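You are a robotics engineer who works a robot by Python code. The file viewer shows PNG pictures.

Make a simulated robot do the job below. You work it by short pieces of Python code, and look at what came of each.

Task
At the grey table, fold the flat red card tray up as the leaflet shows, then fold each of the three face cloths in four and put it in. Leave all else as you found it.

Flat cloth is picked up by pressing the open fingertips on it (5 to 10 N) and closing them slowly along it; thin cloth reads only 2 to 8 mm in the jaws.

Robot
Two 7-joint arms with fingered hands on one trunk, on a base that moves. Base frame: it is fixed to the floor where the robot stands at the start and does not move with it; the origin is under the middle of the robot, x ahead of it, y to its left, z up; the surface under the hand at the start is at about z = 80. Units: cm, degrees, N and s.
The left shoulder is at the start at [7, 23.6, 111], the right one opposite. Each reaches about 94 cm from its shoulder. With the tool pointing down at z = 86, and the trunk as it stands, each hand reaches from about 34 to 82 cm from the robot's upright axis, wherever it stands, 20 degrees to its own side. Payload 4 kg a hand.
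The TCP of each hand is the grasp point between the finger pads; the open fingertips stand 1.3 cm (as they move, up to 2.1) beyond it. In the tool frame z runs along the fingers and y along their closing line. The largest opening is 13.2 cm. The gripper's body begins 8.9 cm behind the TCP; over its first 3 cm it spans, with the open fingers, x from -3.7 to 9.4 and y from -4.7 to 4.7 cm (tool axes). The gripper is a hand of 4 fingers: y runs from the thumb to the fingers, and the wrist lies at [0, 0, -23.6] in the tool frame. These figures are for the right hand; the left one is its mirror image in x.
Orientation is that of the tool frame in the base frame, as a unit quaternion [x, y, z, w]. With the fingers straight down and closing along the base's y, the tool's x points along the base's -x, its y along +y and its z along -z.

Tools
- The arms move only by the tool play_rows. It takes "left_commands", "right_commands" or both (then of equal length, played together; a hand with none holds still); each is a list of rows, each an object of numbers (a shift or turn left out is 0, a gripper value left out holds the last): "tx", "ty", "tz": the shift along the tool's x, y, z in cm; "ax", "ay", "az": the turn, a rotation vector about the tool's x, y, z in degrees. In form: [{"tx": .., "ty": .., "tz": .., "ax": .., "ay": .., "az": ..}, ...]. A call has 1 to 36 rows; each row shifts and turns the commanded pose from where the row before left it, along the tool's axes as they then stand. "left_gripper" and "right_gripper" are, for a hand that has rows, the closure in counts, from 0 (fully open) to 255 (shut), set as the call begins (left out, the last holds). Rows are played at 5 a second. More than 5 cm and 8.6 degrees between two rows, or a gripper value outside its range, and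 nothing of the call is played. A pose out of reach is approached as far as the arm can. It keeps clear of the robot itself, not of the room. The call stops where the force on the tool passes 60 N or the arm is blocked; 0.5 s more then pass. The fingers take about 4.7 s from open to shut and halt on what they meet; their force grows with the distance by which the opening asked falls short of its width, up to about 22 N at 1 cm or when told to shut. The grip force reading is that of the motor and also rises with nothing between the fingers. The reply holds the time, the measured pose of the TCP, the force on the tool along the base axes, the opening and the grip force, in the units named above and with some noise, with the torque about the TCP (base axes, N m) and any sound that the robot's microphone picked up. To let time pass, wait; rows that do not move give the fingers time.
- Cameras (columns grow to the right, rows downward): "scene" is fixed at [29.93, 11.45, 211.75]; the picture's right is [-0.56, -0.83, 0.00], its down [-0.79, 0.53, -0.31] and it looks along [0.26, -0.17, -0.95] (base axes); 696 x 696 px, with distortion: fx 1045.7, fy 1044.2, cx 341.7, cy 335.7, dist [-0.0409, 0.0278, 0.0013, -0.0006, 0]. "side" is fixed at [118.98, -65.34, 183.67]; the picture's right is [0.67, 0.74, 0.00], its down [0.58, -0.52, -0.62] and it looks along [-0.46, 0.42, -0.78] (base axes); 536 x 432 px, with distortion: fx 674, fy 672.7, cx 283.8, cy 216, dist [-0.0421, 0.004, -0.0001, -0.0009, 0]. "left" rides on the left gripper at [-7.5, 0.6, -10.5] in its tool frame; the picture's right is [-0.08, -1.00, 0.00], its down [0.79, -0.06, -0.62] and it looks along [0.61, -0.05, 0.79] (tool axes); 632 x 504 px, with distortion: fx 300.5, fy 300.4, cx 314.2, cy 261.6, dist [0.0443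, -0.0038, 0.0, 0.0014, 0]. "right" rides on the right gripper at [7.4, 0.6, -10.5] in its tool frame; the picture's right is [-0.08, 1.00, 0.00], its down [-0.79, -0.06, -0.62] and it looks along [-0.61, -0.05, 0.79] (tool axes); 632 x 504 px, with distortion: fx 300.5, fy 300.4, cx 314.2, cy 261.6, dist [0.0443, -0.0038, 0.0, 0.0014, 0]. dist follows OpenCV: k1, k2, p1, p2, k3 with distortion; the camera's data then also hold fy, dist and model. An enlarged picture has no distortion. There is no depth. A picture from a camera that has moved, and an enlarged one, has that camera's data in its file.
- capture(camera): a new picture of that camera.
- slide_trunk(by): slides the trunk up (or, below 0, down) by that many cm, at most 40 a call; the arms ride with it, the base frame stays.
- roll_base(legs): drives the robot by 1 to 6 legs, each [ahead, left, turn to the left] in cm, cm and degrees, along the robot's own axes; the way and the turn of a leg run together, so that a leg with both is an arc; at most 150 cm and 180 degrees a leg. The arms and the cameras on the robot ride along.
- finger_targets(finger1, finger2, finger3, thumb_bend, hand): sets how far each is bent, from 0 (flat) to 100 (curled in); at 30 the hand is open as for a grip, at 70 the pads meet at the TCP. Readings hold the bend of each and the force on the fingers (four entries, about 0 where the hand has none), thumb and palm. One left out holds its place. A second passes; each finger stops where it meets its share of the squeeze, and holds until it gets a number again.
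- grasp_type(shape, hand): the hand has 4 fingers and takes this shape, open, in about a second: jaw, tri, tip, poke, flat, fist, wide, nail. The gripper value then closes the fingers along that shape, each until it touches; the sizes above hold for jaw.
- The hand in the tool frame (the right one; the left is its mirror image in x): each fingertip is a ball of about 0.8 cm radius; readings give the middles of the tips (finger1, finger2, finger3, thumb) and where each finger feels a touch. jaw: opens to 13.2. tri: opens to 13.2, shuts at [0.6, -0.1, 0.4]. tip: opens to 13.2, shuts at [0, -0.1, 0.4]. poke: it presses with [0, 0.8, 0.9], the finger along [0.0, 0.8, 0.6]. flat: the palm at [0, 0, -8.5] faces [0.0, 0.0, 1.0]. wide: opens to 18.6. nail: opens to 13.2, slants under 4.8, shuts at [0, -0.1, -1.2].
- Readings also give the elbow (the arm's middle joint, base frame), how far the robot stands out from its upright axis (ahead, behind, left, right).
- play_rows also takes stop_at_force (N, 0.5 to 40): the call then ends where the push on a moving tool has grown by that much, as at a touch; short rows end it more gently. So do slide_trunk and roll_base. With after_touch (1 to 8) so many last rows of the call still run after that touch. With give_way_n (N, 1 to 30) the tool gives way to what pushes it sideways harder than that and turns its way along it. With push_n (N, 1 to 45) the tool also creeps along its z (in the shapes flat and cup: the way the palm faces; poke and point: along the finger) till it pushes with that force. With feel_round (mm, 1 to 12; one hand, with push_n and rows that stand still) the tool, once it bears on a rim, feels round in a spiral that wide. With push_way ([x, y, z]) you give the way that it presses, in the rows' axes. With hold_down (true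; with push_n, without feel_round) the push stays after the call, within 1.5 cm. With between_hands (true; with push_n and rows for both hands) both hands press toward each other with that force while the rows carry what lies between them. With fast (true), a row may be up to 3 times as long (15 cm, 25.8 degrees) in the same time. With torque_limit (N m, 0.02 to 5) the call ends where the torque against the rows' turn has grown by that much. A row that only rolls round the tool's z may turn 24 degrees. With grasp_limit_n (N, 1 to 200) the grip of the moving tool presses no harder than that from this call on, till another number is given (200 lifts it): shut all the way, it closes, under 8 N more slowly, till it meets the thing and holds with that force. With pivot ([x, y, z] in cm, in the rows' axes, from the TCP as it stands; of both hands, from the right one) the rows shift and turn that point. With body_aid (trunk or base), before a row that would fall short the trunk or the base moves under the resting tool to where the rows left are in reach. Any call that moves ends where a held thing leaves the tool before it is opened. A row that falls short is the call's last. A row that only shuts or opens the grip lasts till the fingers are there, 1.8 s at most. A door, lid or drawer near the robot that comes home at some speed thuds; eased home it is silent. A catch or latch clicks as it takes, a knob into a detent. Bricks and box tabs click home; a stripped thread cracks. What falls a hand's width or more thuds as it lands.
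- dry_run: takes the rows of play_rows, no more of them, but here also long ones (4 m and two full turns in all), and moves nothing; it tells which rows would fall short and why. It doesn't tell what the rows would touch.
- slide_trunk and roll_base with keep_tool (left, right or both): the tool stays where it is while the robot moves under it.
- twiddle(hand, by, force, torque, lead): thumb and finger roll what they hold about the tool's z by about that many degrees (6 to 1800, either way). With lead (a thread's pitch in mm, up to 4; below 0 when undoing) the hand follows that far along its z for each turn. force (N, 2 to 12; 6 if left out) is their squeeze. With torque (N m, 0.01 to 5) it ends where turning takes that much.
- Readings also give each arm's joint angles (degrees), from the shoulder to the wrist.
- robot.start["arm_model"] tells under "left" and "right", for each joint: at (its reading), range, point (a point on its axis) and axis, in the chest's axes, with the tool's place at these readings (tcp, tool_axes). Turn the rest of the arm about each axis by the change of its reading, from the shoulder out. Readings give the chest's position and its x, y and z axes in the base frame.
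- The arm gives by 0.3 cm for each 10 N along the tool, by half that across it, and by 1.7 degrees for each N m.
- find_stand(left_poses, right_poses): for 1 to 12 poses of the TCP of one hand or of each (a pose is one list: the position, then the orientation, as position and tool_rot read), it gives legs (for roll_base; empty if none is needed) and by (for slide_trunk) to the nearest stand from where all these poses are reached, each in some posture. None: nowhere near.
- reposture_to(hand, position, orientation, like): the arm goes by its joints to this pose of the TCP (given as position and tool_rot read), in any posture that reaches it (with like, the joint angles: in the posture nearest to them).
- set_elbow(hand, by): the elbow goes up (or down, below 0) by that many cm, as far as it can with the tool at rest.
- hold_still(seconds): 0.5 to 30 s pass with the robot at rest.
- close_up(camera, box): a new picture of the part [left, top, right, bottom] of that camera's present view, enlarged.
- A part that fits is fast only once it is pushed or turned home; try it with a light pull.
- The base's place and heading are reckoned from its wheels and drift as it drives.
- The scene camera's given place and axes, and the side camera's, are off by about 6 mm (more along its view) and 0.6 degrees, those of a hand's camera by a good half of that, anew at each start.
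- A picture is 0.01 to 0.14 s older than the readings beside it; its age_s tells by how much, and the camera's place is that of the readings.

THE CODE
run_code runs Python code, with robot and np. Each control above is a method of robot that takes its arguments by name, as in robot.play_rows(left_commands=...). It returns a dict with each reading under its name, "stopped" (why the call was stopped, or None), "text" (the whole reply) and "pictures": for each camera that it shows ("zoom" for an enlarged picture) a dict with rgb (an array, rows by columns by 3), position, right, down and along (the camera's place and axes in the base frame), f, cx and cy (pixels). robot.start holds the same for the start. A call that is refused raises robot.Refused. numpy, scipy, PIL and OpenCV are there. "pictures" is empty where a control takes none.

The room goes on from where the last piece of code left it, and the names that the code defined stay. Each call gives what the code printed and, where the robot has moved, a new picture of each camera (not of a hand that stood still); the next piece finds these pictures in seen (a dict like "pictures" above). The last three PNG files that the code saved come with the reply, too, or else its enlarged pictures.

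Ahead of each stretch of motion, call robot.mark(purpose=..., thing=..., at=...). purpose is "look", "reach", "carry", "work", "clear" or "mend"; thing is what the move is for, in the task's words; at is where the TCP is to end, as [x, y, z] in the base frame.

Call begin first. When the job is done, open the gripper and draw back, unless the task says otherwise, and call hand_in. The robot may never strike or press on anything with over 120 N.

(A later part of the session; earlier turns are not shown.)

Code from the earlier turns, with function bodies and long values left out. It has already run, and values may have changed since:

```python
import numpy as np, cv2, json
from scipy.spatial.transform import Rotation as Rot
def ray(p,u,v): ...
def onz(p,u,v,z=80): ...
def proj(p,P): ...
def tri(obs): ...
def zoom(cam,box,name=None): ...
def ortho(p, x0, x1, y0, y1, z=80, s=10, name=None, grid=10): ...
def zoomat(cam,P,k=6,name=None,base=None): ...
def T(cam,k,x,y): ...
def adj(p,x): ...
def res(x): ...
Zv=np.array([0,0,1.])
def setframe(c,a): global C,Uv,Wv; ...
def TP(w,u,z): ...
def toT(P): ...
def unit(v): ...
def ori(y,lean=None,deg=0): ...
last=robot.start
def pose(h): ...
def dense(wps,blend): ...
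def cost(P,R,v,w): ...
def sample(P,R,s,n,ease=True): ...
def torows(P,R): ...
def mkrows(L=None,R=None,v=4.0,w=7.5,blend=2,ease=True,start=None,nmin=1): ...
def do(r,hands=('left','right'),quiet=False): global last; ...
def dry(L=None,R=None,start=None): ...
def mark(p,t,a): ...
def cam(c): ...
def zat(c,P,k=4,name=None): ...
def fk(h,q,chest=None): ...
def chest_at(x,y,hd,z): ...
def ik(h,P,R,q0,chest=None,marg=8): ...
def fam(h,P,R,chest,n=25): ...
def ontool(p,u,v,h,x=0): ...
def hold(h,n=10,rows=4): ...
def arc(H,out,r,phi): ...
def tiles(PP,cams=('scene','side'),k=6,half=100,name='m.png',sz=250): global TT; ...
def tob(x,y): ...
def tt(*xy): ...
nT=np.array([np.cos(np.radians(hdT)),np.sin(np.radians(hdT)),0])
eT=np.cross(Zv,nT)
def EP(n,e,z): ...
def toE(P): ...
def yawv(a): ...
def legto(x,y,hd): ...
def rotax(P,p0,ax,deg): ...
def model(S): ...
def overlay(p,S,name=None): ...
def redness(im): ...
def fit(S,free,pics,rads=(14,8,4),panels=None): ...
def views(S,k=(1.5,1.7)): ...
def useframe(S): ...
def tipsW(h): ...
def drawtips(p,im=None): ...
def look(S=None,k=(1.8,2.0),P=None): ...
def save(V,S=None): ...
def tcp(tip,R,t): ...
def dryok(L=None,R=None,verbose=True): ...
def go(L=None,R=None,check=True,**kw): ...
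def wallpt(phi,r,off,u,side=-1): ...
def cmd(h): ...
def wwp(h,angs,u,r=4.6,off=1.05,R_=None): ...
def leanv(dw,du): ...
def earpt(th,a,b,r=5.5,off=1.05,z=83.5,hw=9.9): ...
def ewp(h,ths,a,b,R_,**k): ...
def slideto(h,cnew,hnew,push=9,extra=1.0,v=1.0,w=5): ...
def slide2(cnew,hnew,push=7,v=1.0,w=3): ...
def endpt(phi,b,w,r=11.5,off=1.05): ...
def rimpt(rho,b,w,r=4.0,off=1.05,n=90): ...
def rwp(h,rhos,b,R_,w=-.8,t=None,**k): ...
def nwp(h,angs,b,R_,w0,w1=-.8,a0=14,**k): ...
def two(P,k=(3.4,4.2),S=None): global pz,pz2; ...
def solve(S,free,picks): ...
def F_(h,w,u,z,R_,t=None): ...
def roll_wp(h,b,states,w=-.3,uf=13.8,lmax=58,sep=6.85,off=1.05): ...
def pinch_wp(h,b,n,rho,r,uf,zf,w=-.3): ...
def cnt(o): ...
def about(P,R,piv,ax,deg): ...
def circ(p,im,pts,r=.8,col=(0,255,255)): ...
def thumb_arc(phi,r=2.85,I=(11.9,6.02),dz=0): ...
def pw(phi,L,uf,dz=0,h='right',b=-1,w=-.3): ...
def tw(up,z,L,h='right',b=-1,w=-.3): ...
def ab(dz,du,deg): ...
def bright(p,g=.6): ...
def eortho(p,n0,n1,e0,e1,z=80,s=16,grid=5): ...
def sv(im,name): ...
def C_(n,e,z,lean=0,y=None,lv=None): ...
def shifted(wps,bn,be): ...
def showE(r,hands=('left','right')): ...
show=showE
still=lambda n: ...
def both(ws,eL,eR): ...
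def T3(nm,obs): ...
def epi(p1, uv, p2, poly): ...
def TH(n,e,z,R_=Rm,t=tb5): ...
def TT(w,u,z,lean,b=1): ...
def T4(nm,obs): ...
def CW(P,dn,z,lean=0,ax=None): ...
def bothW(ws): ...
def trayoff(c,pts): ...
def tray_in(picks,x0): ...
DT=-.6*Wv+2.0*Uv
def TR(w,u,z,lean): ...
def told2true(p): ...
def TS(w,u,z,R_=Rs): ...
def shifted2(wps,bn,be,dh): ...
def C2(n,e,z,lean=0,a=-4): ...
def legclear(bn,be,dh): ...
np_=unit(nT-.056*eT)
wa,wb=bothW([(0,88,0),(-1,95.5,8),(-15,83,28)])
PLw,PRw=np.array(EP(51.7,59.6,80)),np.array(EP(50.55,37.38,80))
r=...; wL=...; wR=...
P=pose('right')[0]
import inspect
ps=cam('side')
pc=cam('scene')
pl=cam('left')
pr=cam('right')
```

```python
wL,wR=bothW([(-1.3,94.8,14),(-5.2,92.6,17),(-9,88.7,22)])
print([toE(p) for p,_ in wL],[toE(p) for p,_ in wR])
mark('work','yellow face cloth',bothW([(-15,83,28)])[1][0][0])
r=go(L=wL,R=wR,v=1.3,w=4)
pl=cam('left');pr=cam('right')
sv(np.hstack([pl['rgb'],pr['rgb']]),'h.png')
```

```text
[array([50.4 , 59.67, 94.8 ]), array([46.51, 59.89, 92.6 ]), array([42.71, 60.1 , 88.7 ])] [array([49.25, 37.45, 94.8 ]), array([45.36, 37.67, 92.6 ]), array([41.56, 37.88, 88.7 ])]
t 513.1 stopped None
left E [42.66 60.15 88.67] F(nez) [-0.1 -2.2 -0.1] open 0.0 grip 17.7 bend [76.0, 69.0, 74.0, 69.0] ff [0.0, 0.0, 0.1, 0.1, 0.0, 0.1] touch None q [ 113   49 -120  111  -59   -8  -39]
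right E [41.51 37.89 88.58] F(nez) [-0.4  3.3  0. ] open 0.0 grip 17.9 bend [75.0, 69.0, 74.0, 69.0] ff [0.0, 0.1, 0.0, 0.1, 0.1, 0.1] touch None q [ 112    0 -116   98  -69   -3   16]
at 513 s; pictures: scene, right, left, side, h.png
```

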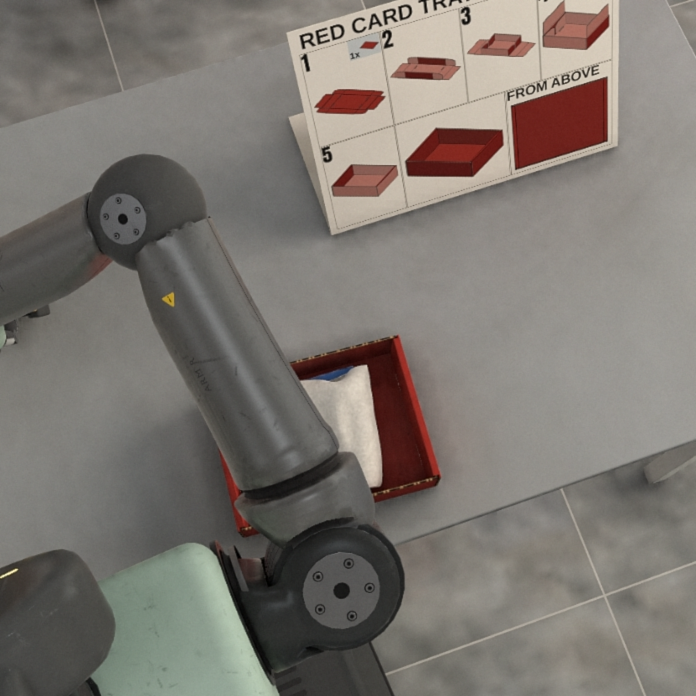

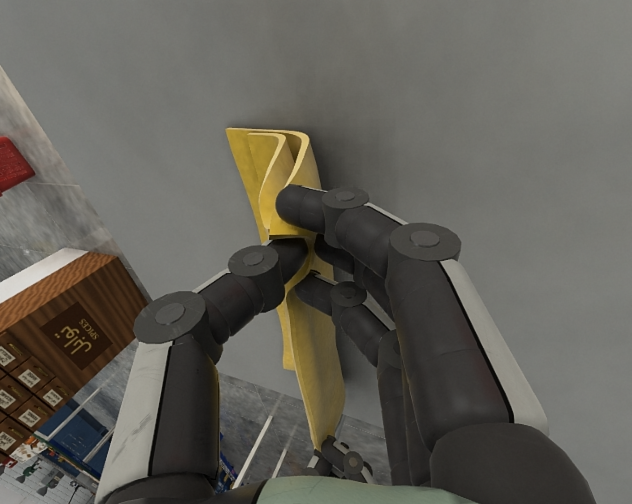

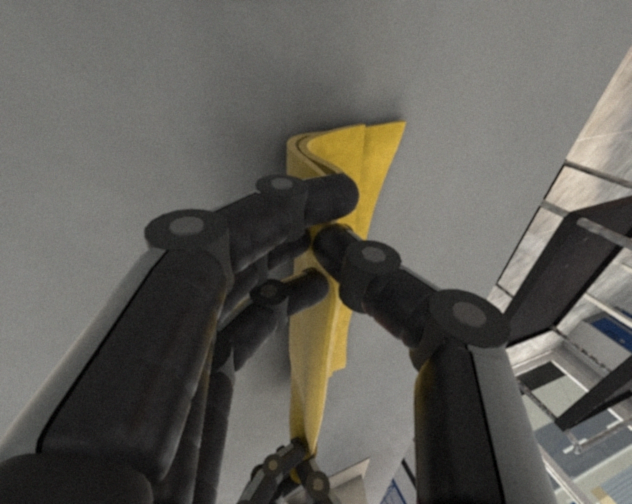

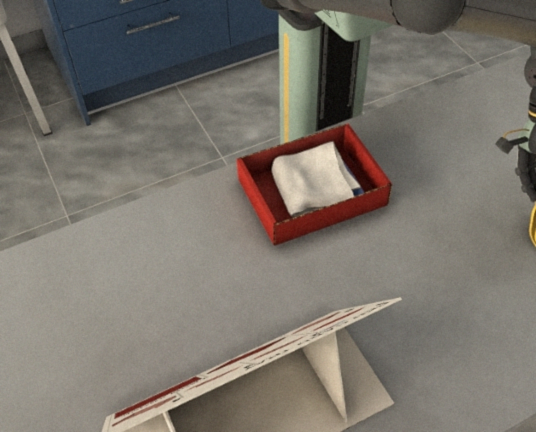

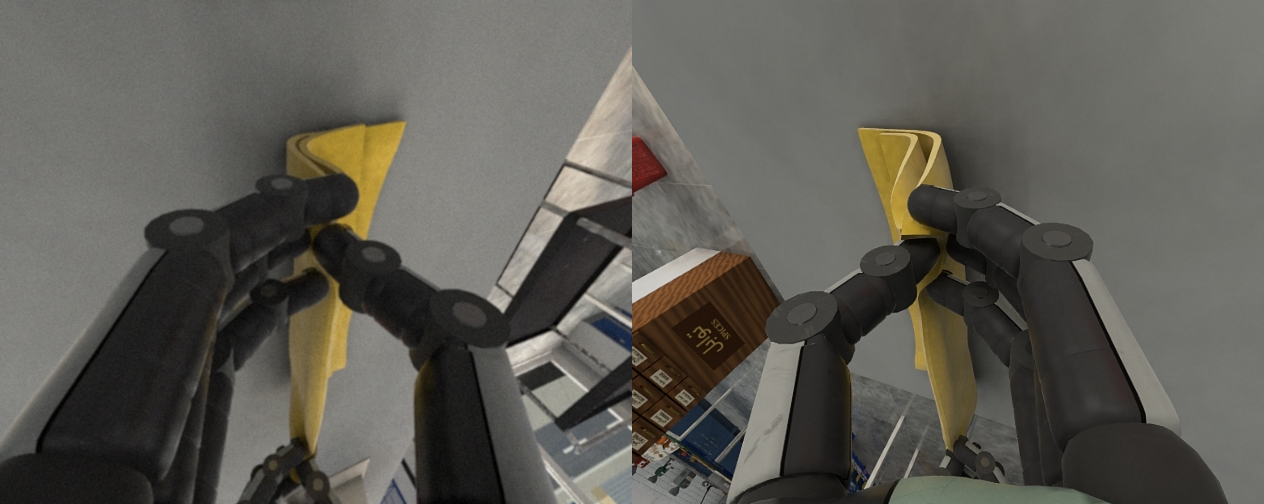

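```python
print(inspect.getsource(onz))
for nm,p,pts in [('L',pl,[(404,123),(364,125),(346,366)]),('R',pr,[(227,128),(250,133),(285,367)])]:
    for uv in pts:
        print(nm,uv,toE(onz(p,uv,80.0)),toE(onz(p,uv,80.4)))
sv(np.hstack([eortho(pl,35,60,28,68,80.1,s=16),eortho(pr,35,60,28,68,80.1,s=16)]),'o.png')
zl=zat('left',EP(48,63,81),3,'zl.png');zr=zat('right',EP(47,34,81),3,'zr.png')
```

```text
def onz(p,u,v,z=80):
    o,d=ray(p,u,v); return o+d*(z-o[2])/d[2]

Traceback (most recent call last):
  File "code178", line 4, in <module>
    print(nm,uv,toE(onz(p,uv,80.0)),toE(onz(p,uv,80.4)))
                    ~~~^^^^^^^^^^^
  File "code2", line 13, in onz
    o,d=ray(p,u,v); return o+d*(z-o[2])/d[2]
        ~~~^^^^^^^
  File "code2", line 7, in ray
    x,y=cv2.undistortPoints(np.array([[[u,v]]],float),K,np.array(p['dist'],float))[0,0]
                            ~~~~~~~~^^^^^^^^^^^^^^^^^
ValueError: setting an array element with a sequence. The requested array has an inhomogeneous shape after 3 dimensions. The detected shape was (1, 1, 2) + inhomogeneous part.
at 513 s; pictures: none, as the robot has not moved
```

```python
for nm,p,pts in [('L',pl,[(404,123),(364,125),(346,366)]),('R',pr,[(227,128),(250,133),(285,367)])]:
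    for uv in pts:
        print(nm,uv,toE(onz(p,*uv,80.0)),toE(onz(p,*uv,80.4)))
sv(np.hstack([eortho(pl,35,60,28,68,80.1,s=16),eortho(pr,35,60,28,68,80.1,s=16)]),'o.png')
zl=zat('left',EP(48,63,81),3,'zl.png');zr=zat('right',EP(47,34,81),3,'zr.png')
```

```text
L (404, 123) [52.82 62.11 80.  ] [52.5  62.24 80.4 ]
L (364, 125) [49.68 62.26 80.  ] [49.44 62.38 80.4 ]
L (346, 366) [51.37 32.86 80.  ] [51.09 33.63 80.4 ]
R (227, 128) [51.21 35.07 80.  ] [50.89 34.97 80.4 ]
R (250, 133) [49.44 35.42 80.  ] [49.15 35.32 80.4 ]
R (285, 367) [52.58 63.56 80.  ] [52.23 62.84 80.4 ]
at 513 s; pictures: o.png, zl.png, zr.png
```

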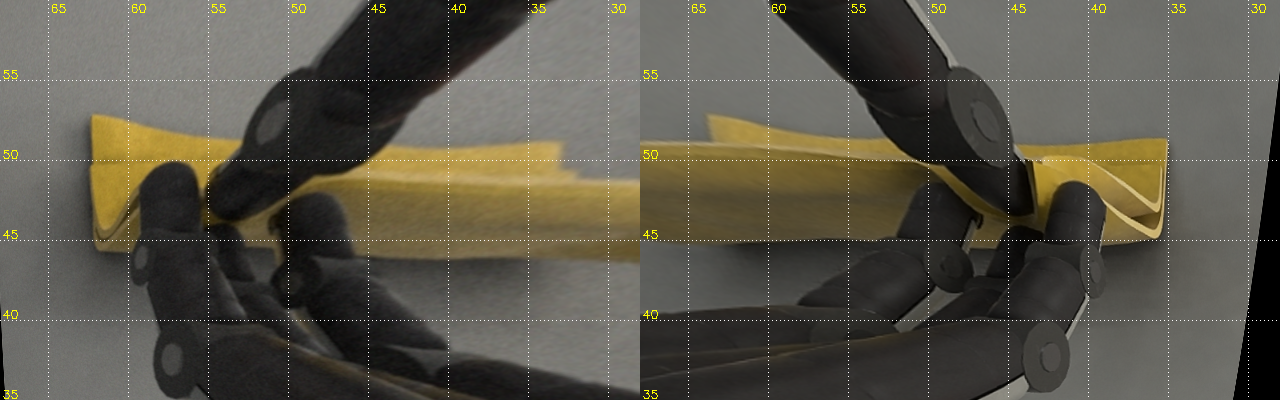

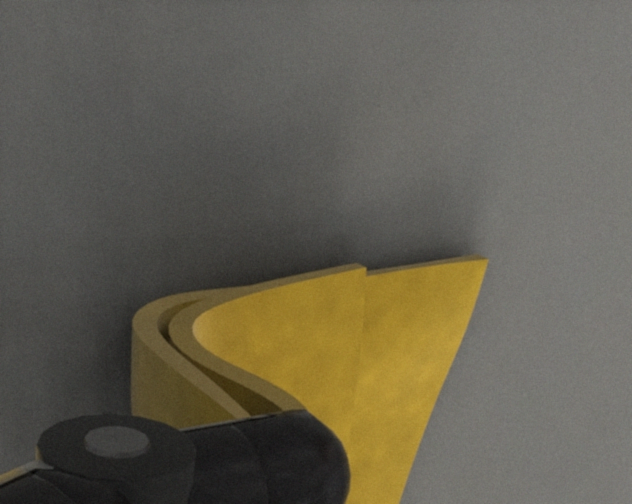

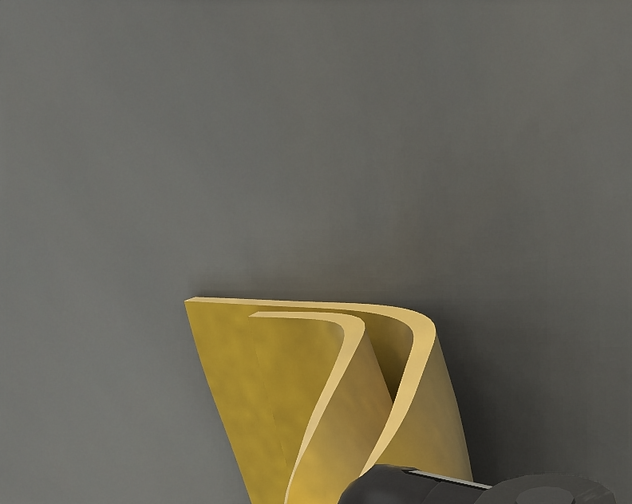

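```python
wL,wR=bothW([(-5.0,92.3,18),(-0.8,93.2,16)])
mark('mend','yellow face cloth',wR[-1][0])
r=go(L=wL,R=wR,v=1.0,w=4,quiet=True);show(r)
pl=cam('left');pr=cam('right')
sv(np.hstack([pl['rgb'],pr['rgb']]),'h.png')
zl=zat('left',EP(51,63,82),3,'zl.png');zr=zat('right',EP(50,34,82),3,'zr.png')
```

```text
t 515.9 stopped None
left E [50.95 59.66 93.23] F(nez) [-0.6 -1.9  0.3] open 0.0 grip 17.9 bend [76.0, 69.0, 74.0, 69.0] ff [0.0, 0.1, 0.0, 0.0, 0.0, 0.0] touch None q [ 114   34 -119   86  -64   10  -47]
right E [49.84 37.35 93.27] F(nez) [-0.7  3.1 -0.2] open 0.0 grip 18.3 bend [75.0, 69.0, 74.0, 69.0] ff [0.0, 0.1, 0.0, 0.1, 0.1, 0.0] touch None q [ 114    0 -117   78  -67   13   -3]
at 517 s; pictures: scene, right, left, side, h.png, zl.png, zr.png
```

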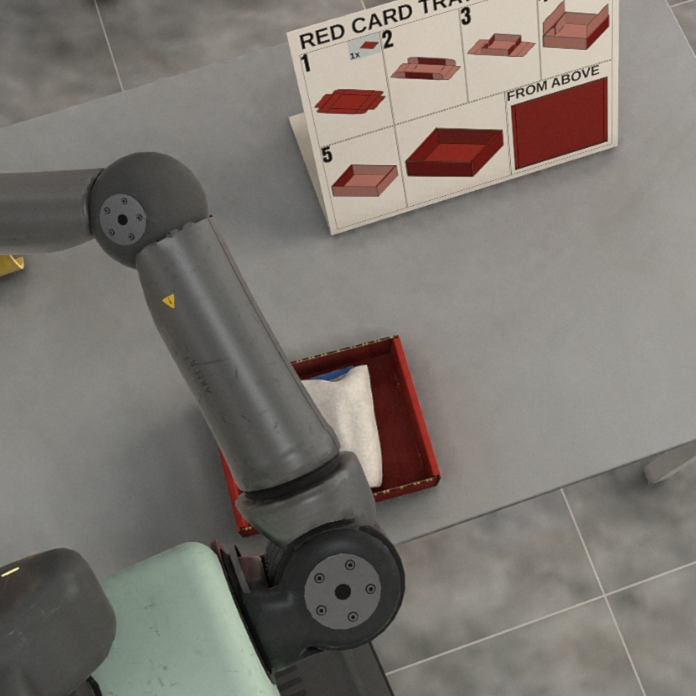

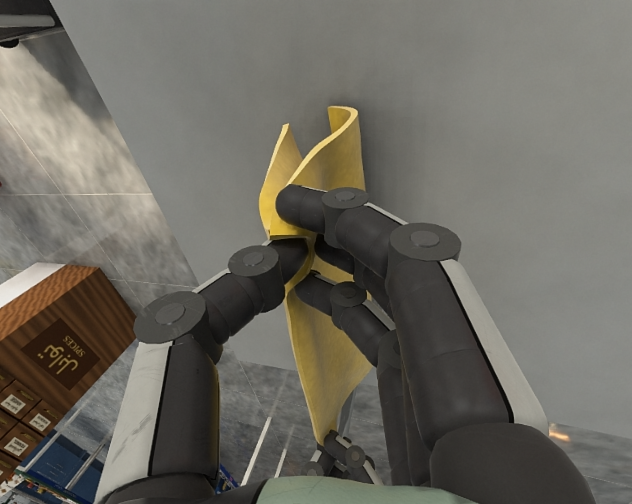

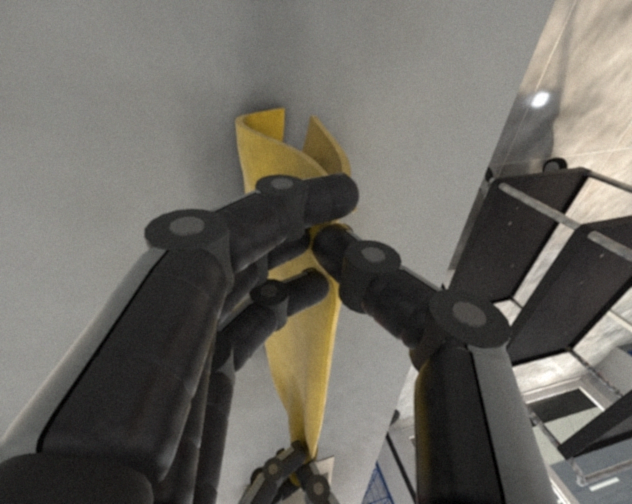

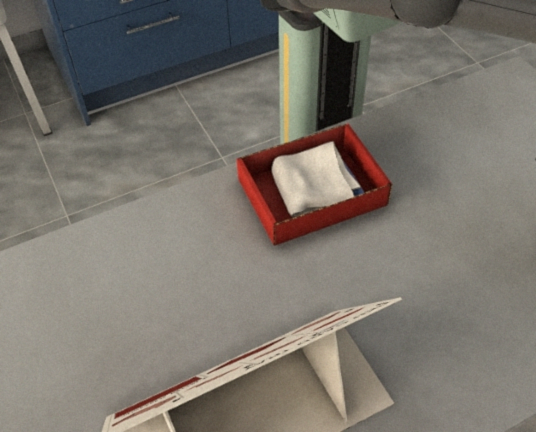

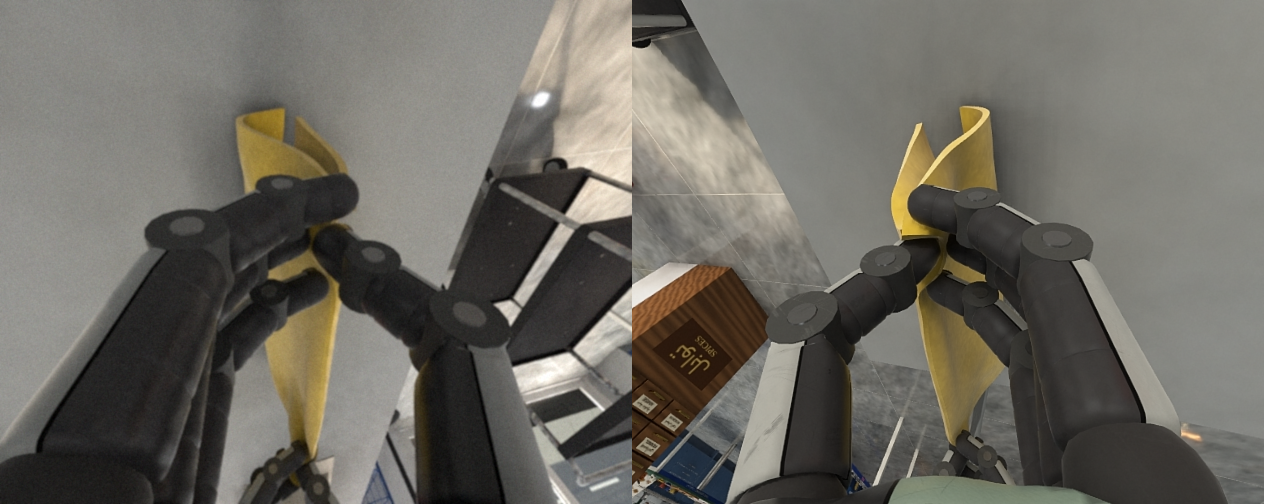

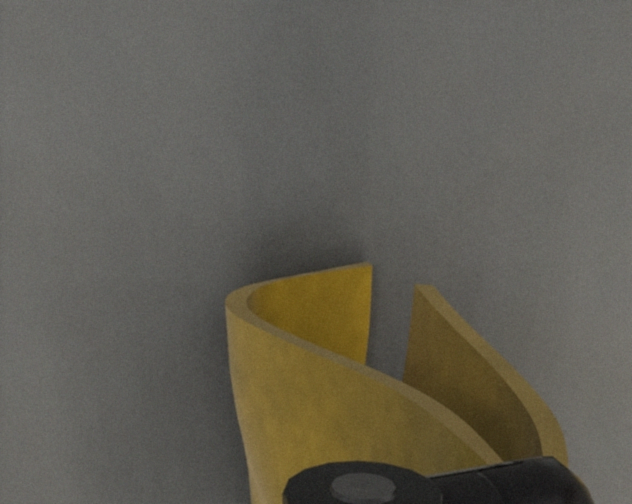

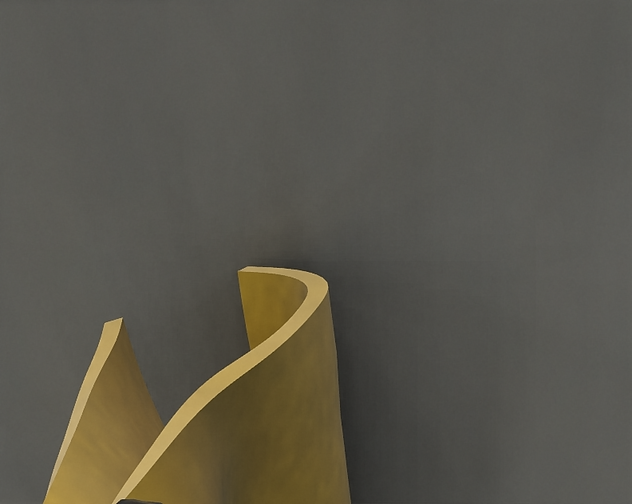

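```python
pl=cam('left');pr=cam('right')
for nm,p,pts in [('L',zl,[(371,265),(425,287)]),('R',zr,[(240,270),(113,321)])]:
    for uv in pts:
        print(nm,uv,[toE(onz(p,*uv,z)) for z in (80.0,80.5,81,81.5,82)])
sv(np.hstack([pl['rgb'],pr['rgb']]),'h.png')
pz=robot.close_up(camera='scene',box=[0,220,116,336])['pictures']['zoom'];sv(pz['rgb'],'sz.png')
```

```text
L (371, 265) [array([52.55, 62.21, 80.  ]), array([52.45, 62.32, 80.5 ]), array([52.35, 62.43, 81.  ]), array([52.25, 62.54, 81.5 ]), array([52.15, 62.65, 82.  ])]
L (425, 287) [array([53.86, 61.68, 80.  ]), array([53.73, 61.8 , 80.5 ]), array([53.6 , 61.92, 81.  ]), array([53.47, 62.04, 81.5 ]), array([53.35, 62.16, 82.  ])]
R (240, 270) [array([52.29, 34.66, 80.  ]), array([52.15, 34.57, 80.5 ]), array([52.01, 34.47, 81.  ]), array([51.87, 34.37, 81.5 ]), array([51.73, 34.27, 82.  ])]
R (113, 321) [array([55.76, 35.59, 80.  ]), array([55.54, 35.47, 80.5 ]), array([55.33, 35.36, 81.  ]), array([55.11, 35.24, 81.5 ]), array([54.9 , 35.12, 82.  ])]
at 519 s; pictures: h.png, sz.png
```

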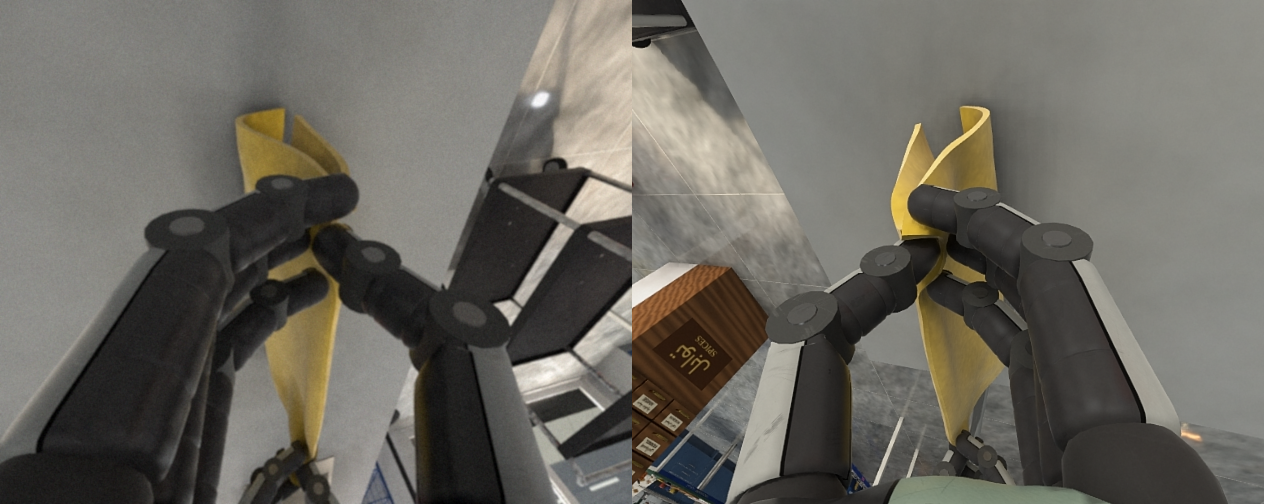

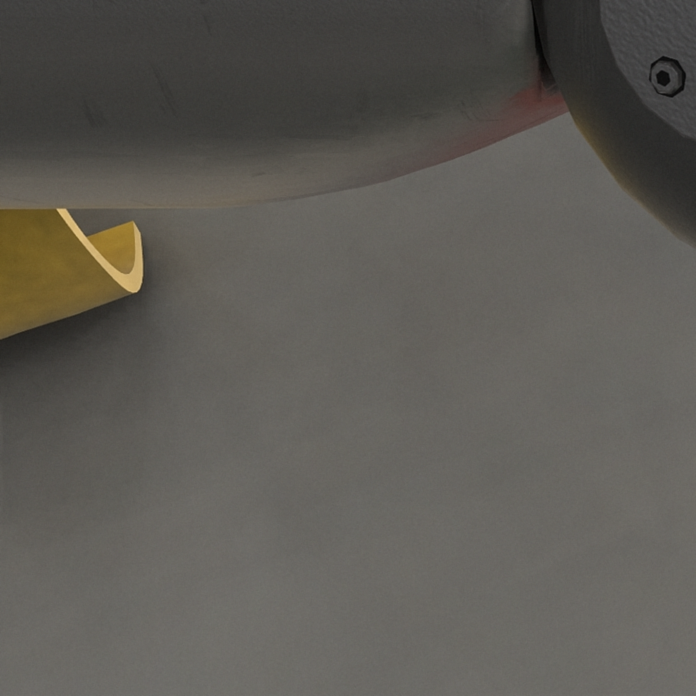

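```python
wL=[CW(PLw,*w) for w in [(-1.6,91.6,16),(-4.2,90.0,18),(-6.6,87.9,21)]]
wR=[CW(PRw,*w) for w in [(-2.8,91.6,16),(-4.8,90.0,18),(-6.8,87.9,21)]]
mark('work','yellow face cloth',CW(PRw,-11.2,83.5,28)[0])
r=go(L=wL,R=wR,v=0.8,w=4,quiet=True);show(r)
pl=cam('left');pr=cam('right')
zl=zat('left',EP(49,63,81),3,'zl.png');zr=zat('right',EP(48,34,81),3,'zr.png')
```

```text
t 522.0 stopped None
left E [45.13 59.91 87.86] F(nez) [ 0.1 -1.6  0.1] open 0.0 grip 18.5 bend [76.0, 69.0, 74.0, 69.0] ff [0.0, 0.1, 0.1, 0.0, 0.0, 0.0] touch None q [ 112   44 -121  105  -58   -5  -40]
right E [43.74 37.77 87.82] F(nez) [-0.3  2.6  0.3] open 0.0 grip 18.2 bend [75.0, 69.0, 74.0, 69.0] ff [0.0, 0.0, 0.1, 0.1, 0.0, 0.0] touch None q [ 111    1 -117   93  -67   -1   11]
at 522 s; pictures: scene, right, left, side, zl.png, zr.png
```

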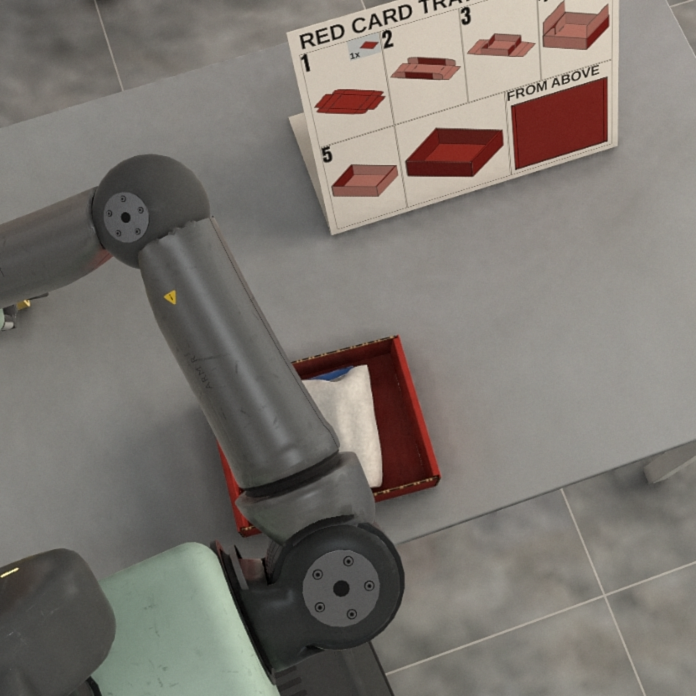

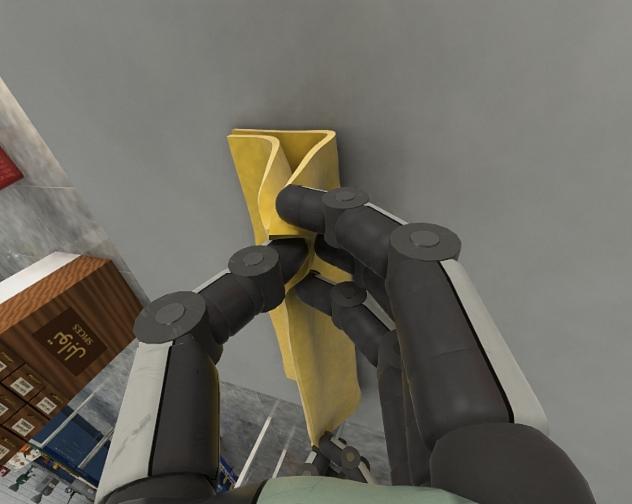

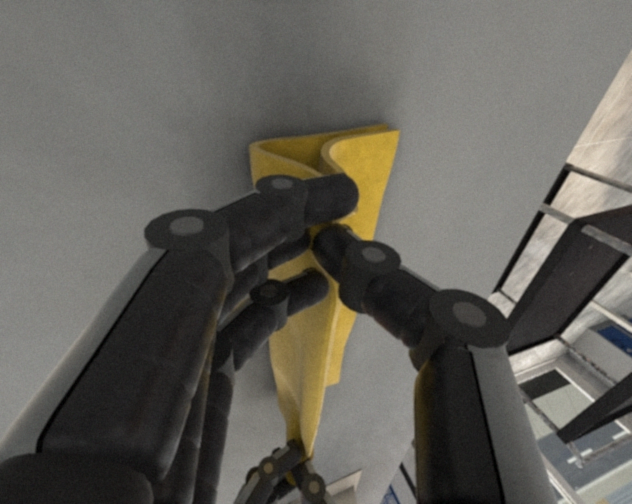

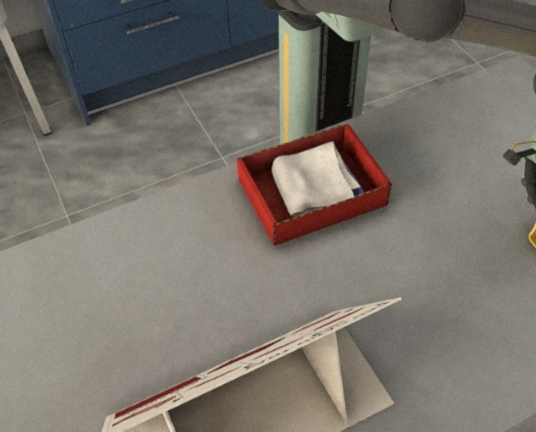

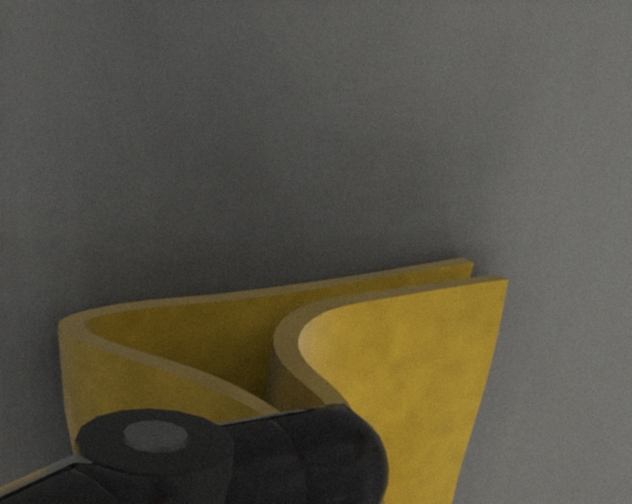

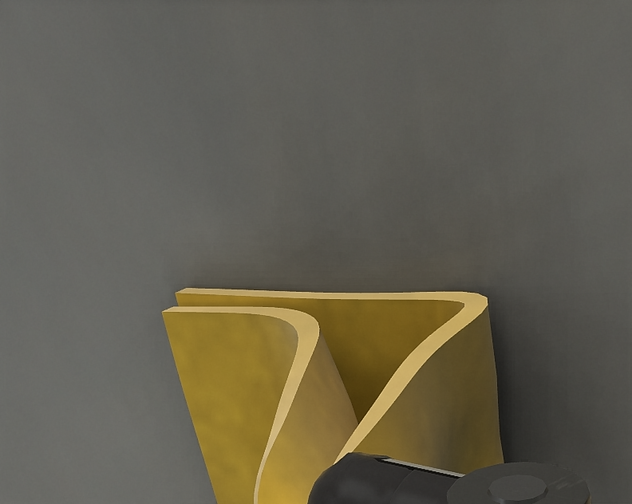

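```python
wL,wR=bothW([(-10,85.0,25),(-11.4,83.8,27)])
r=go(L=wL,R=wR,v=1.0,w=4,quiet=True)
wL,wR=bothW([(-11.5,84.0,27),(-11.7,84.6,27)])
mark('clear','yellow face cloth',bothW([(-14,92,20)])[1][0][0])
r=go(L=wL,R=wR,v=0.15,w=4,nmin=7,quiet=True,left_gripper=cnt(3.8),right_gripper=cnt(3.8));show(r)
pl=cam('left');pr=cam('right')
sv(np.hstack([pl['rgb'],pr['rgb']]),'h.png')
```

```text
t 526.6 stopped None
left E [39.99 60.31 84.64] F(nez) [-0.1  0.1  0.1] open 3.82 grip 0.1 bend [59.0, 58.0, 58.0, 58.0] ff [0.1, 0.0, 0.0, 0.1, 0.1, 0.0] touch None q [ 109   54 -123  119  -52  -20  -40]
right E [38.93 38.   84.64] F(nez) [-0.5  0.8  0.2] open 3.84 grip 0.0 bend [59.0, 58.0, 59.0, 58.0] ff [0.0, 0.1, 0.0, 0.1, 0.0, 0.0] touch None q [ 109   -3 -118  104  -68  -12   25]
at 527 s; pictures: scene, right, left, side, h.png
```

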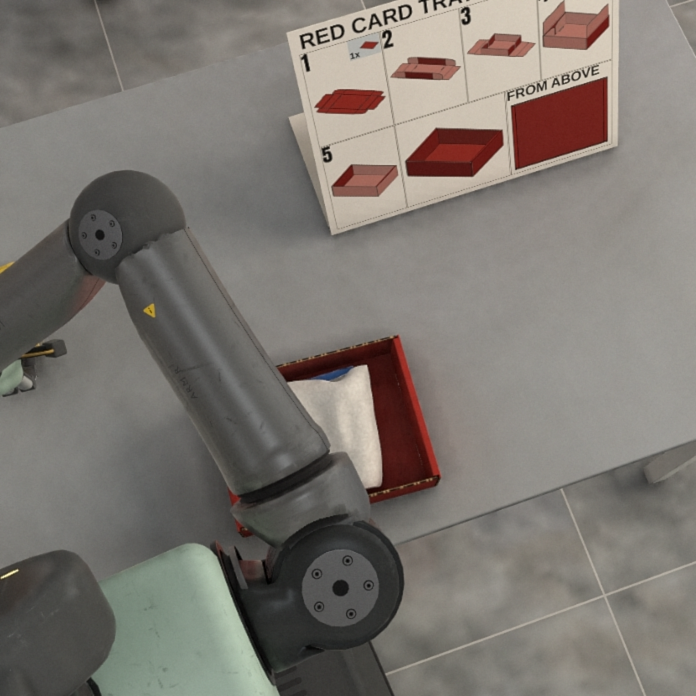

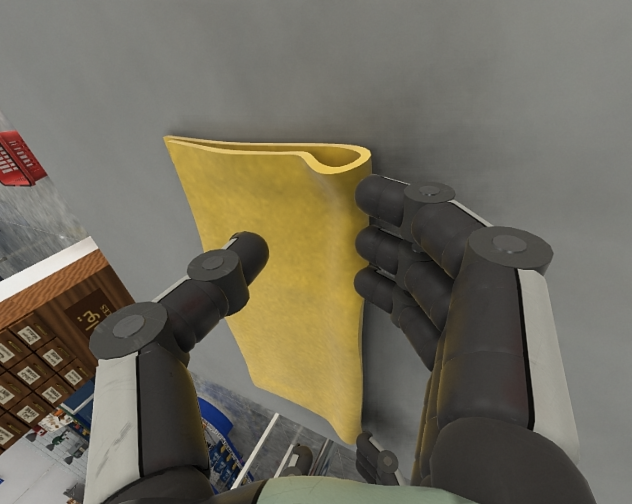

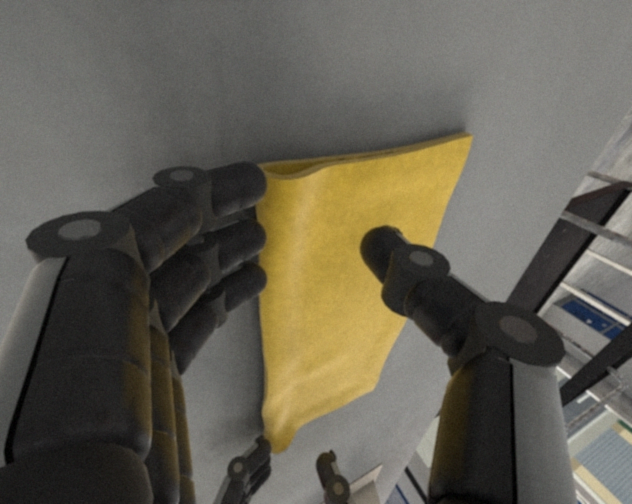

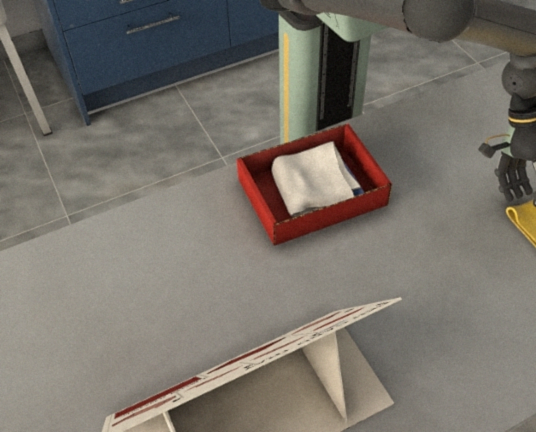

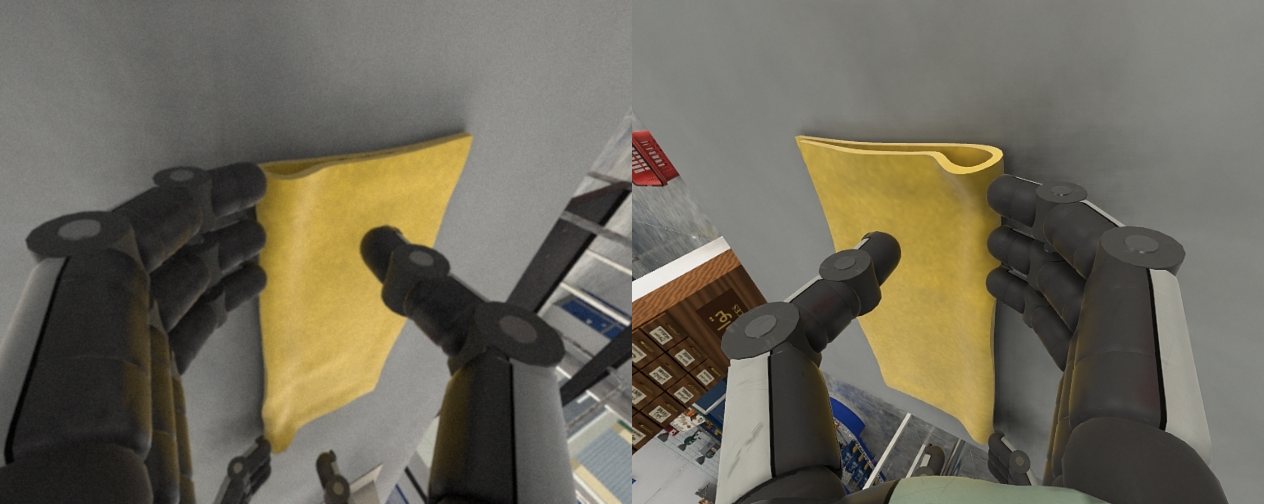

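```python
for nm,p,pts in [('L',pl,[(471,135,80.3),(262,165,80.6),(374,387,80.3)]),('R',pr,[(164,136,80.3),(370,152,80.8),(255,385,80.3)])]:
    for u,v,z in pts: print(nm,(u,v),toE(onz(p,u,v,z)))
sv(np.hstack([eortho(pl,33,58,30,68,80.3,s=16),eortho(pr,33,58,30,68,80.3,s=16)]),'o.png')
zs=zat('side',TP(0,0,84),3.3,'zs.png');zc=zat('scene',TP(0,0,84),3.0,'zc.png')
print(last['robot x, y, heading'],toE([*last['robot x, y, heading'][:2],0]),last.get('trunk travel'))
print(Uv, toE(np.array(EP(0,0,0))+Uv))
```

```text
L (471, 135) [53.43 62.09 80.3 ]
L (262, 165) [39.33 62.54 80.6 ]
L (374, 387) [51.68 31.59 80.3 ]
R (164, 136) [51.56 34.84 80.3 ]
R (370, 152) [37.73 35.25 80.8 ]
R (255, 385) [53.29 64.52 80.3 ]
[35.37, 33.83, -8.8] [-13.59  29.52   0.  ] None
[0.32 0.95 0.  ] [0.06 1.   0.  ]
at 527 s; pictures: o.png, zs.png, zc.png
```

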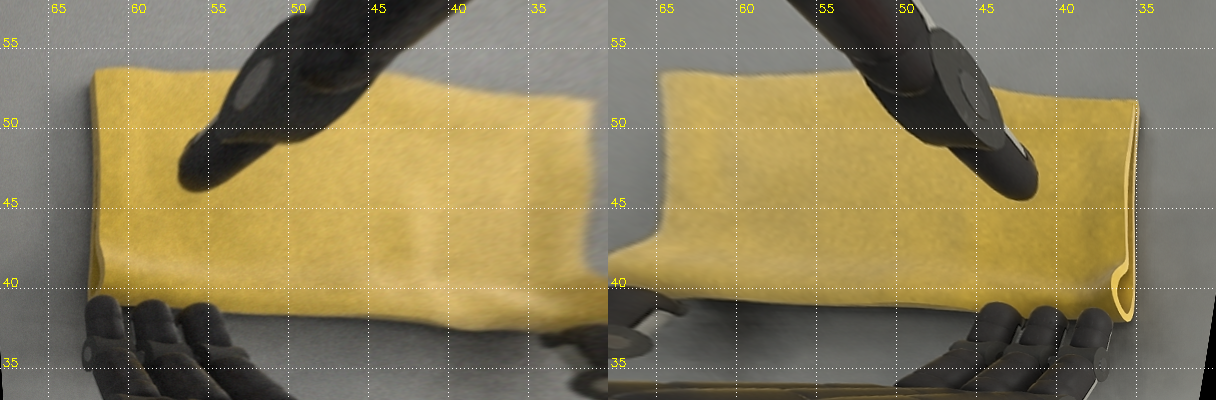

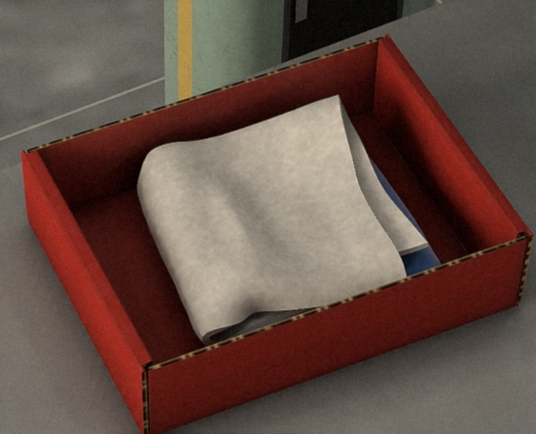

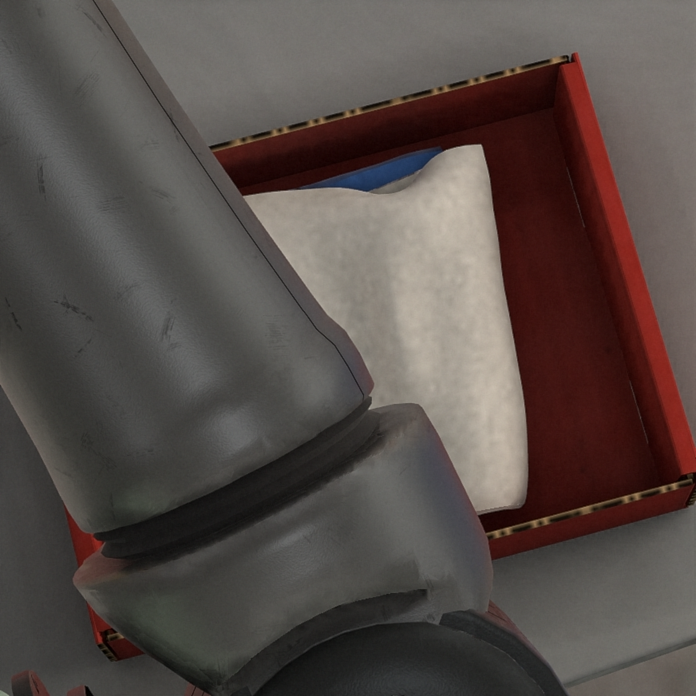

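```python
ey=unit(1.7*nT+27.25*eT)
Cy=np.array(EP(45.7,48.7,80))+0.3*ey
Rg=ori(-ey,ey,1.5)
def yaw(v,d): return Rot.from_euler('z',d,degrees=True).apply(v)
wR=[(np.array(EP(37.8,38.3,89.5)),ori(-np_,-np_,20)),(np.array(EP(41.5,43,93)),ori(yaw(-np_,45),-np_,9)),(Cy+[0,0,11.5],Rg)]
wL=[(np.array(EP(38.6,60.6,89.5)),ori(-np_,-np_,20)),(np.array(EP(31,64,97)),ori(-np_,-np_,12)),(np.array(EP(24,66,101)),ori(-np_,-np_,5))]
print(dryok(wL,wR+[(Cy+[0,0,1.3],Rg)]) if False else dryok(wL,wR))
print(dryok(None,wR+[(Cy+[0,0,1.3],Rg)]))
```

```text
['right hand would fall short: row 3 (row 3: joint 2 at its end (1 is at the shoulder); short by 1.8 cm and 11.0 degrees; no clear posture reaches the last pose from here; it does with the base 10.0 cm ahead and 0.0 to the left; it does with the tool turned by [14.0, -5.0, 0.0] degrees about the base axes; with body_aid the robot looks for a place from which the rows are in reach)']
False
['right hand would fall short: row 3, 4 (row 3: joint 2 at its end (1 is at the shoulder); short by 1.8 cm and 11.0 degrees; no clear posture reaches the last pose from here; it does with the base 10.0 cm ahead and 0.0 to the left; it does with the tool turned by [14.0, -5.0, 0.0] degrees about the base axes; with body_aid the robot looks for a place from which the rows are in reach)']
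False
at 527 s; pictures: scene, side
```

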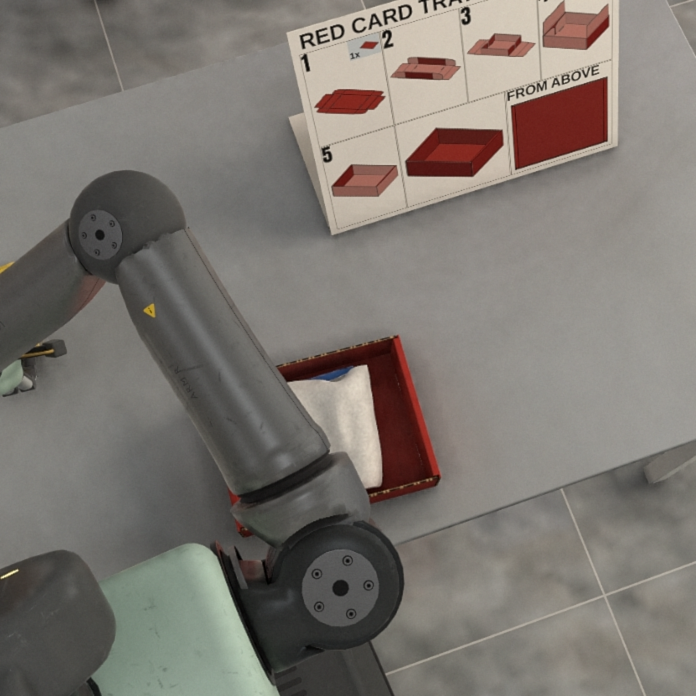

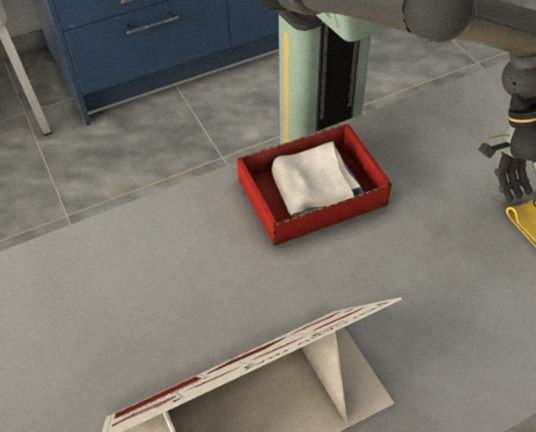

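```python
C0=np.array(EP(45.7,48.7,80))
restR=[(np.array(EP(37.8,38.3,89.5)),ori(-np_,-np_,20)),(np.array(EP(33,30,97)),ori(-np_,-np_,12)),(np.array(EP(28,20,103)),ori(-np_,-np_,5))]
for s in (1,-1):
    y=s*ey;Rg=ori(y,-y,1.5);Cy=C0-0.3*y
    wL=[(np.array(EP(38.6,60.6,89.5)),ori(-np_,-np_,20)),(np.array(EP(42,55,93)),ori(yaw(-np_,-45*s),-np_,9)),(Cy+[0,0,11.5],Rg)]
    print(s,dryok(wL,restR),dryok(wL+[(Cy+[0,0,1.3],Rg),(Cy+[0,0,21],Rg)],restR))
for j in robot.start['arm_model']['left']['joints'] if 'joints' in robot.start['arm_model']['left'] else []: print(j['range'])
print(robot.start['arm_model']['left'].keys() if isinstance(robot.start['arm_model']['left'],dict) else robot.start['arm_model']['left'])
```

```text
1 True True
-1 True True
dict_keys(['at', 'range', 'point', 'axis', 'slides', 'tcp', 'tool_axes'])
at 527 s; pictures: scene, side
```

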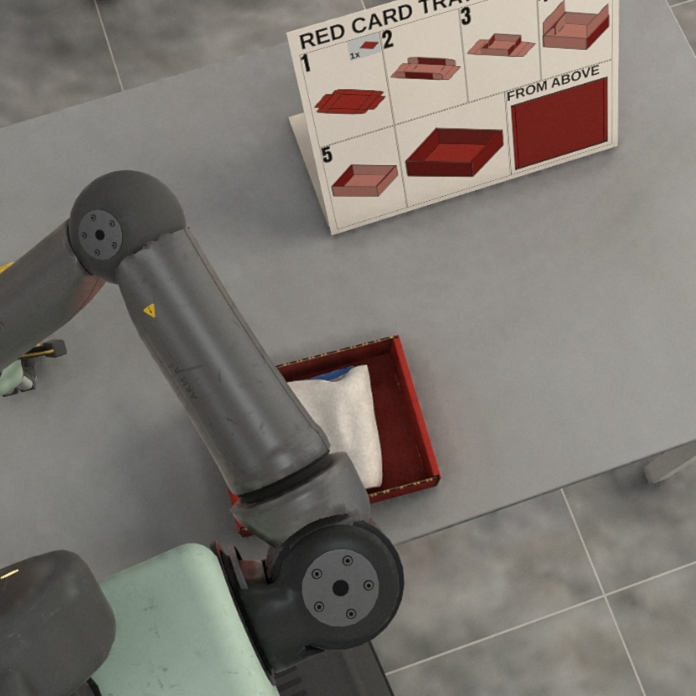

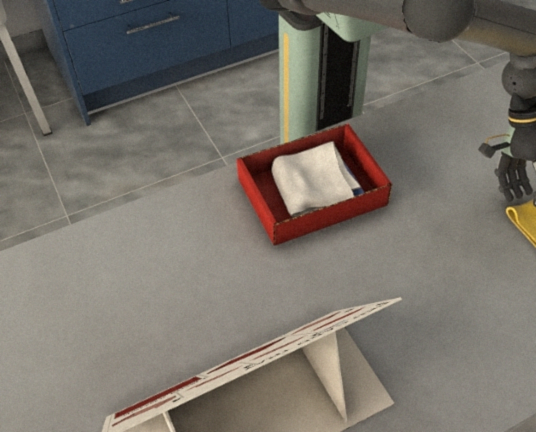

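```python
s=-1;y=s*ey;Rg=ori(y,-y,1.5);Cy=C0-0.2*y
wL=[(np.array(EP(38.6,60.6,89.5)),ori(-np_,-np_,20)),(np.array(EP(42,55,93)),ori(yaw(-np_,45),-np_,9)),(Cy+[0,0,10],Rg)]
turn=[(TP(0,-2,103)+DT,ori(yaw(Uv,a),None,0)) for a in (135,90,45)]
lay=[(p+DT,r) for p,r in [TT(0,0,101,38),TT(0,5,93,30),TT(0,9,87.5,15)]]
ok=dryok(wL+[(Cy+[0,0,1.3],Rg),(Cy+[0,0,23],Rg)]+shifted2(turn+lay,-42,-20,0),restR);print(ok)
if ok:
    mark('reach','yellow face cloth',Cy+[0,0,1.5])
    r=go(L=wL,R=restR,v=2.5,w=7.5,quiet=True,left_gripper=cnt(6.5),right_gripper=cnt(3.8));show(r)
    pl=cam('left');sv(eortho(pl,33,58,30,68,80.4,s=20),'o.png')
```

```text
True
t 530.7 stopped None
left E [45.78 48.74 90.01] F(nez) [-0.2  0.  -0.2] open 6.43 grip 0.1 bend [51.0, 50.0, 50.0, 51.0] ff [0.1, 0.1, 0.0, 0.1, 0.0, 0.1] touch None q [ 111   18 -119   80  -70   24   51]
right E [ 27.86  20.02 102.96] F(nez) [-0.1  0.3  0.1] open 3.86 grip 0.1 bend [59.0, 58.0, 59.0, 58.0] ff [0.0, 0.0, 0.0, 0.0, 0.0, 0.0] touch None q [ 139   34 -112  132  -70   30   16]
at 531 s; pictures: scene, right, left, side, o.png
```

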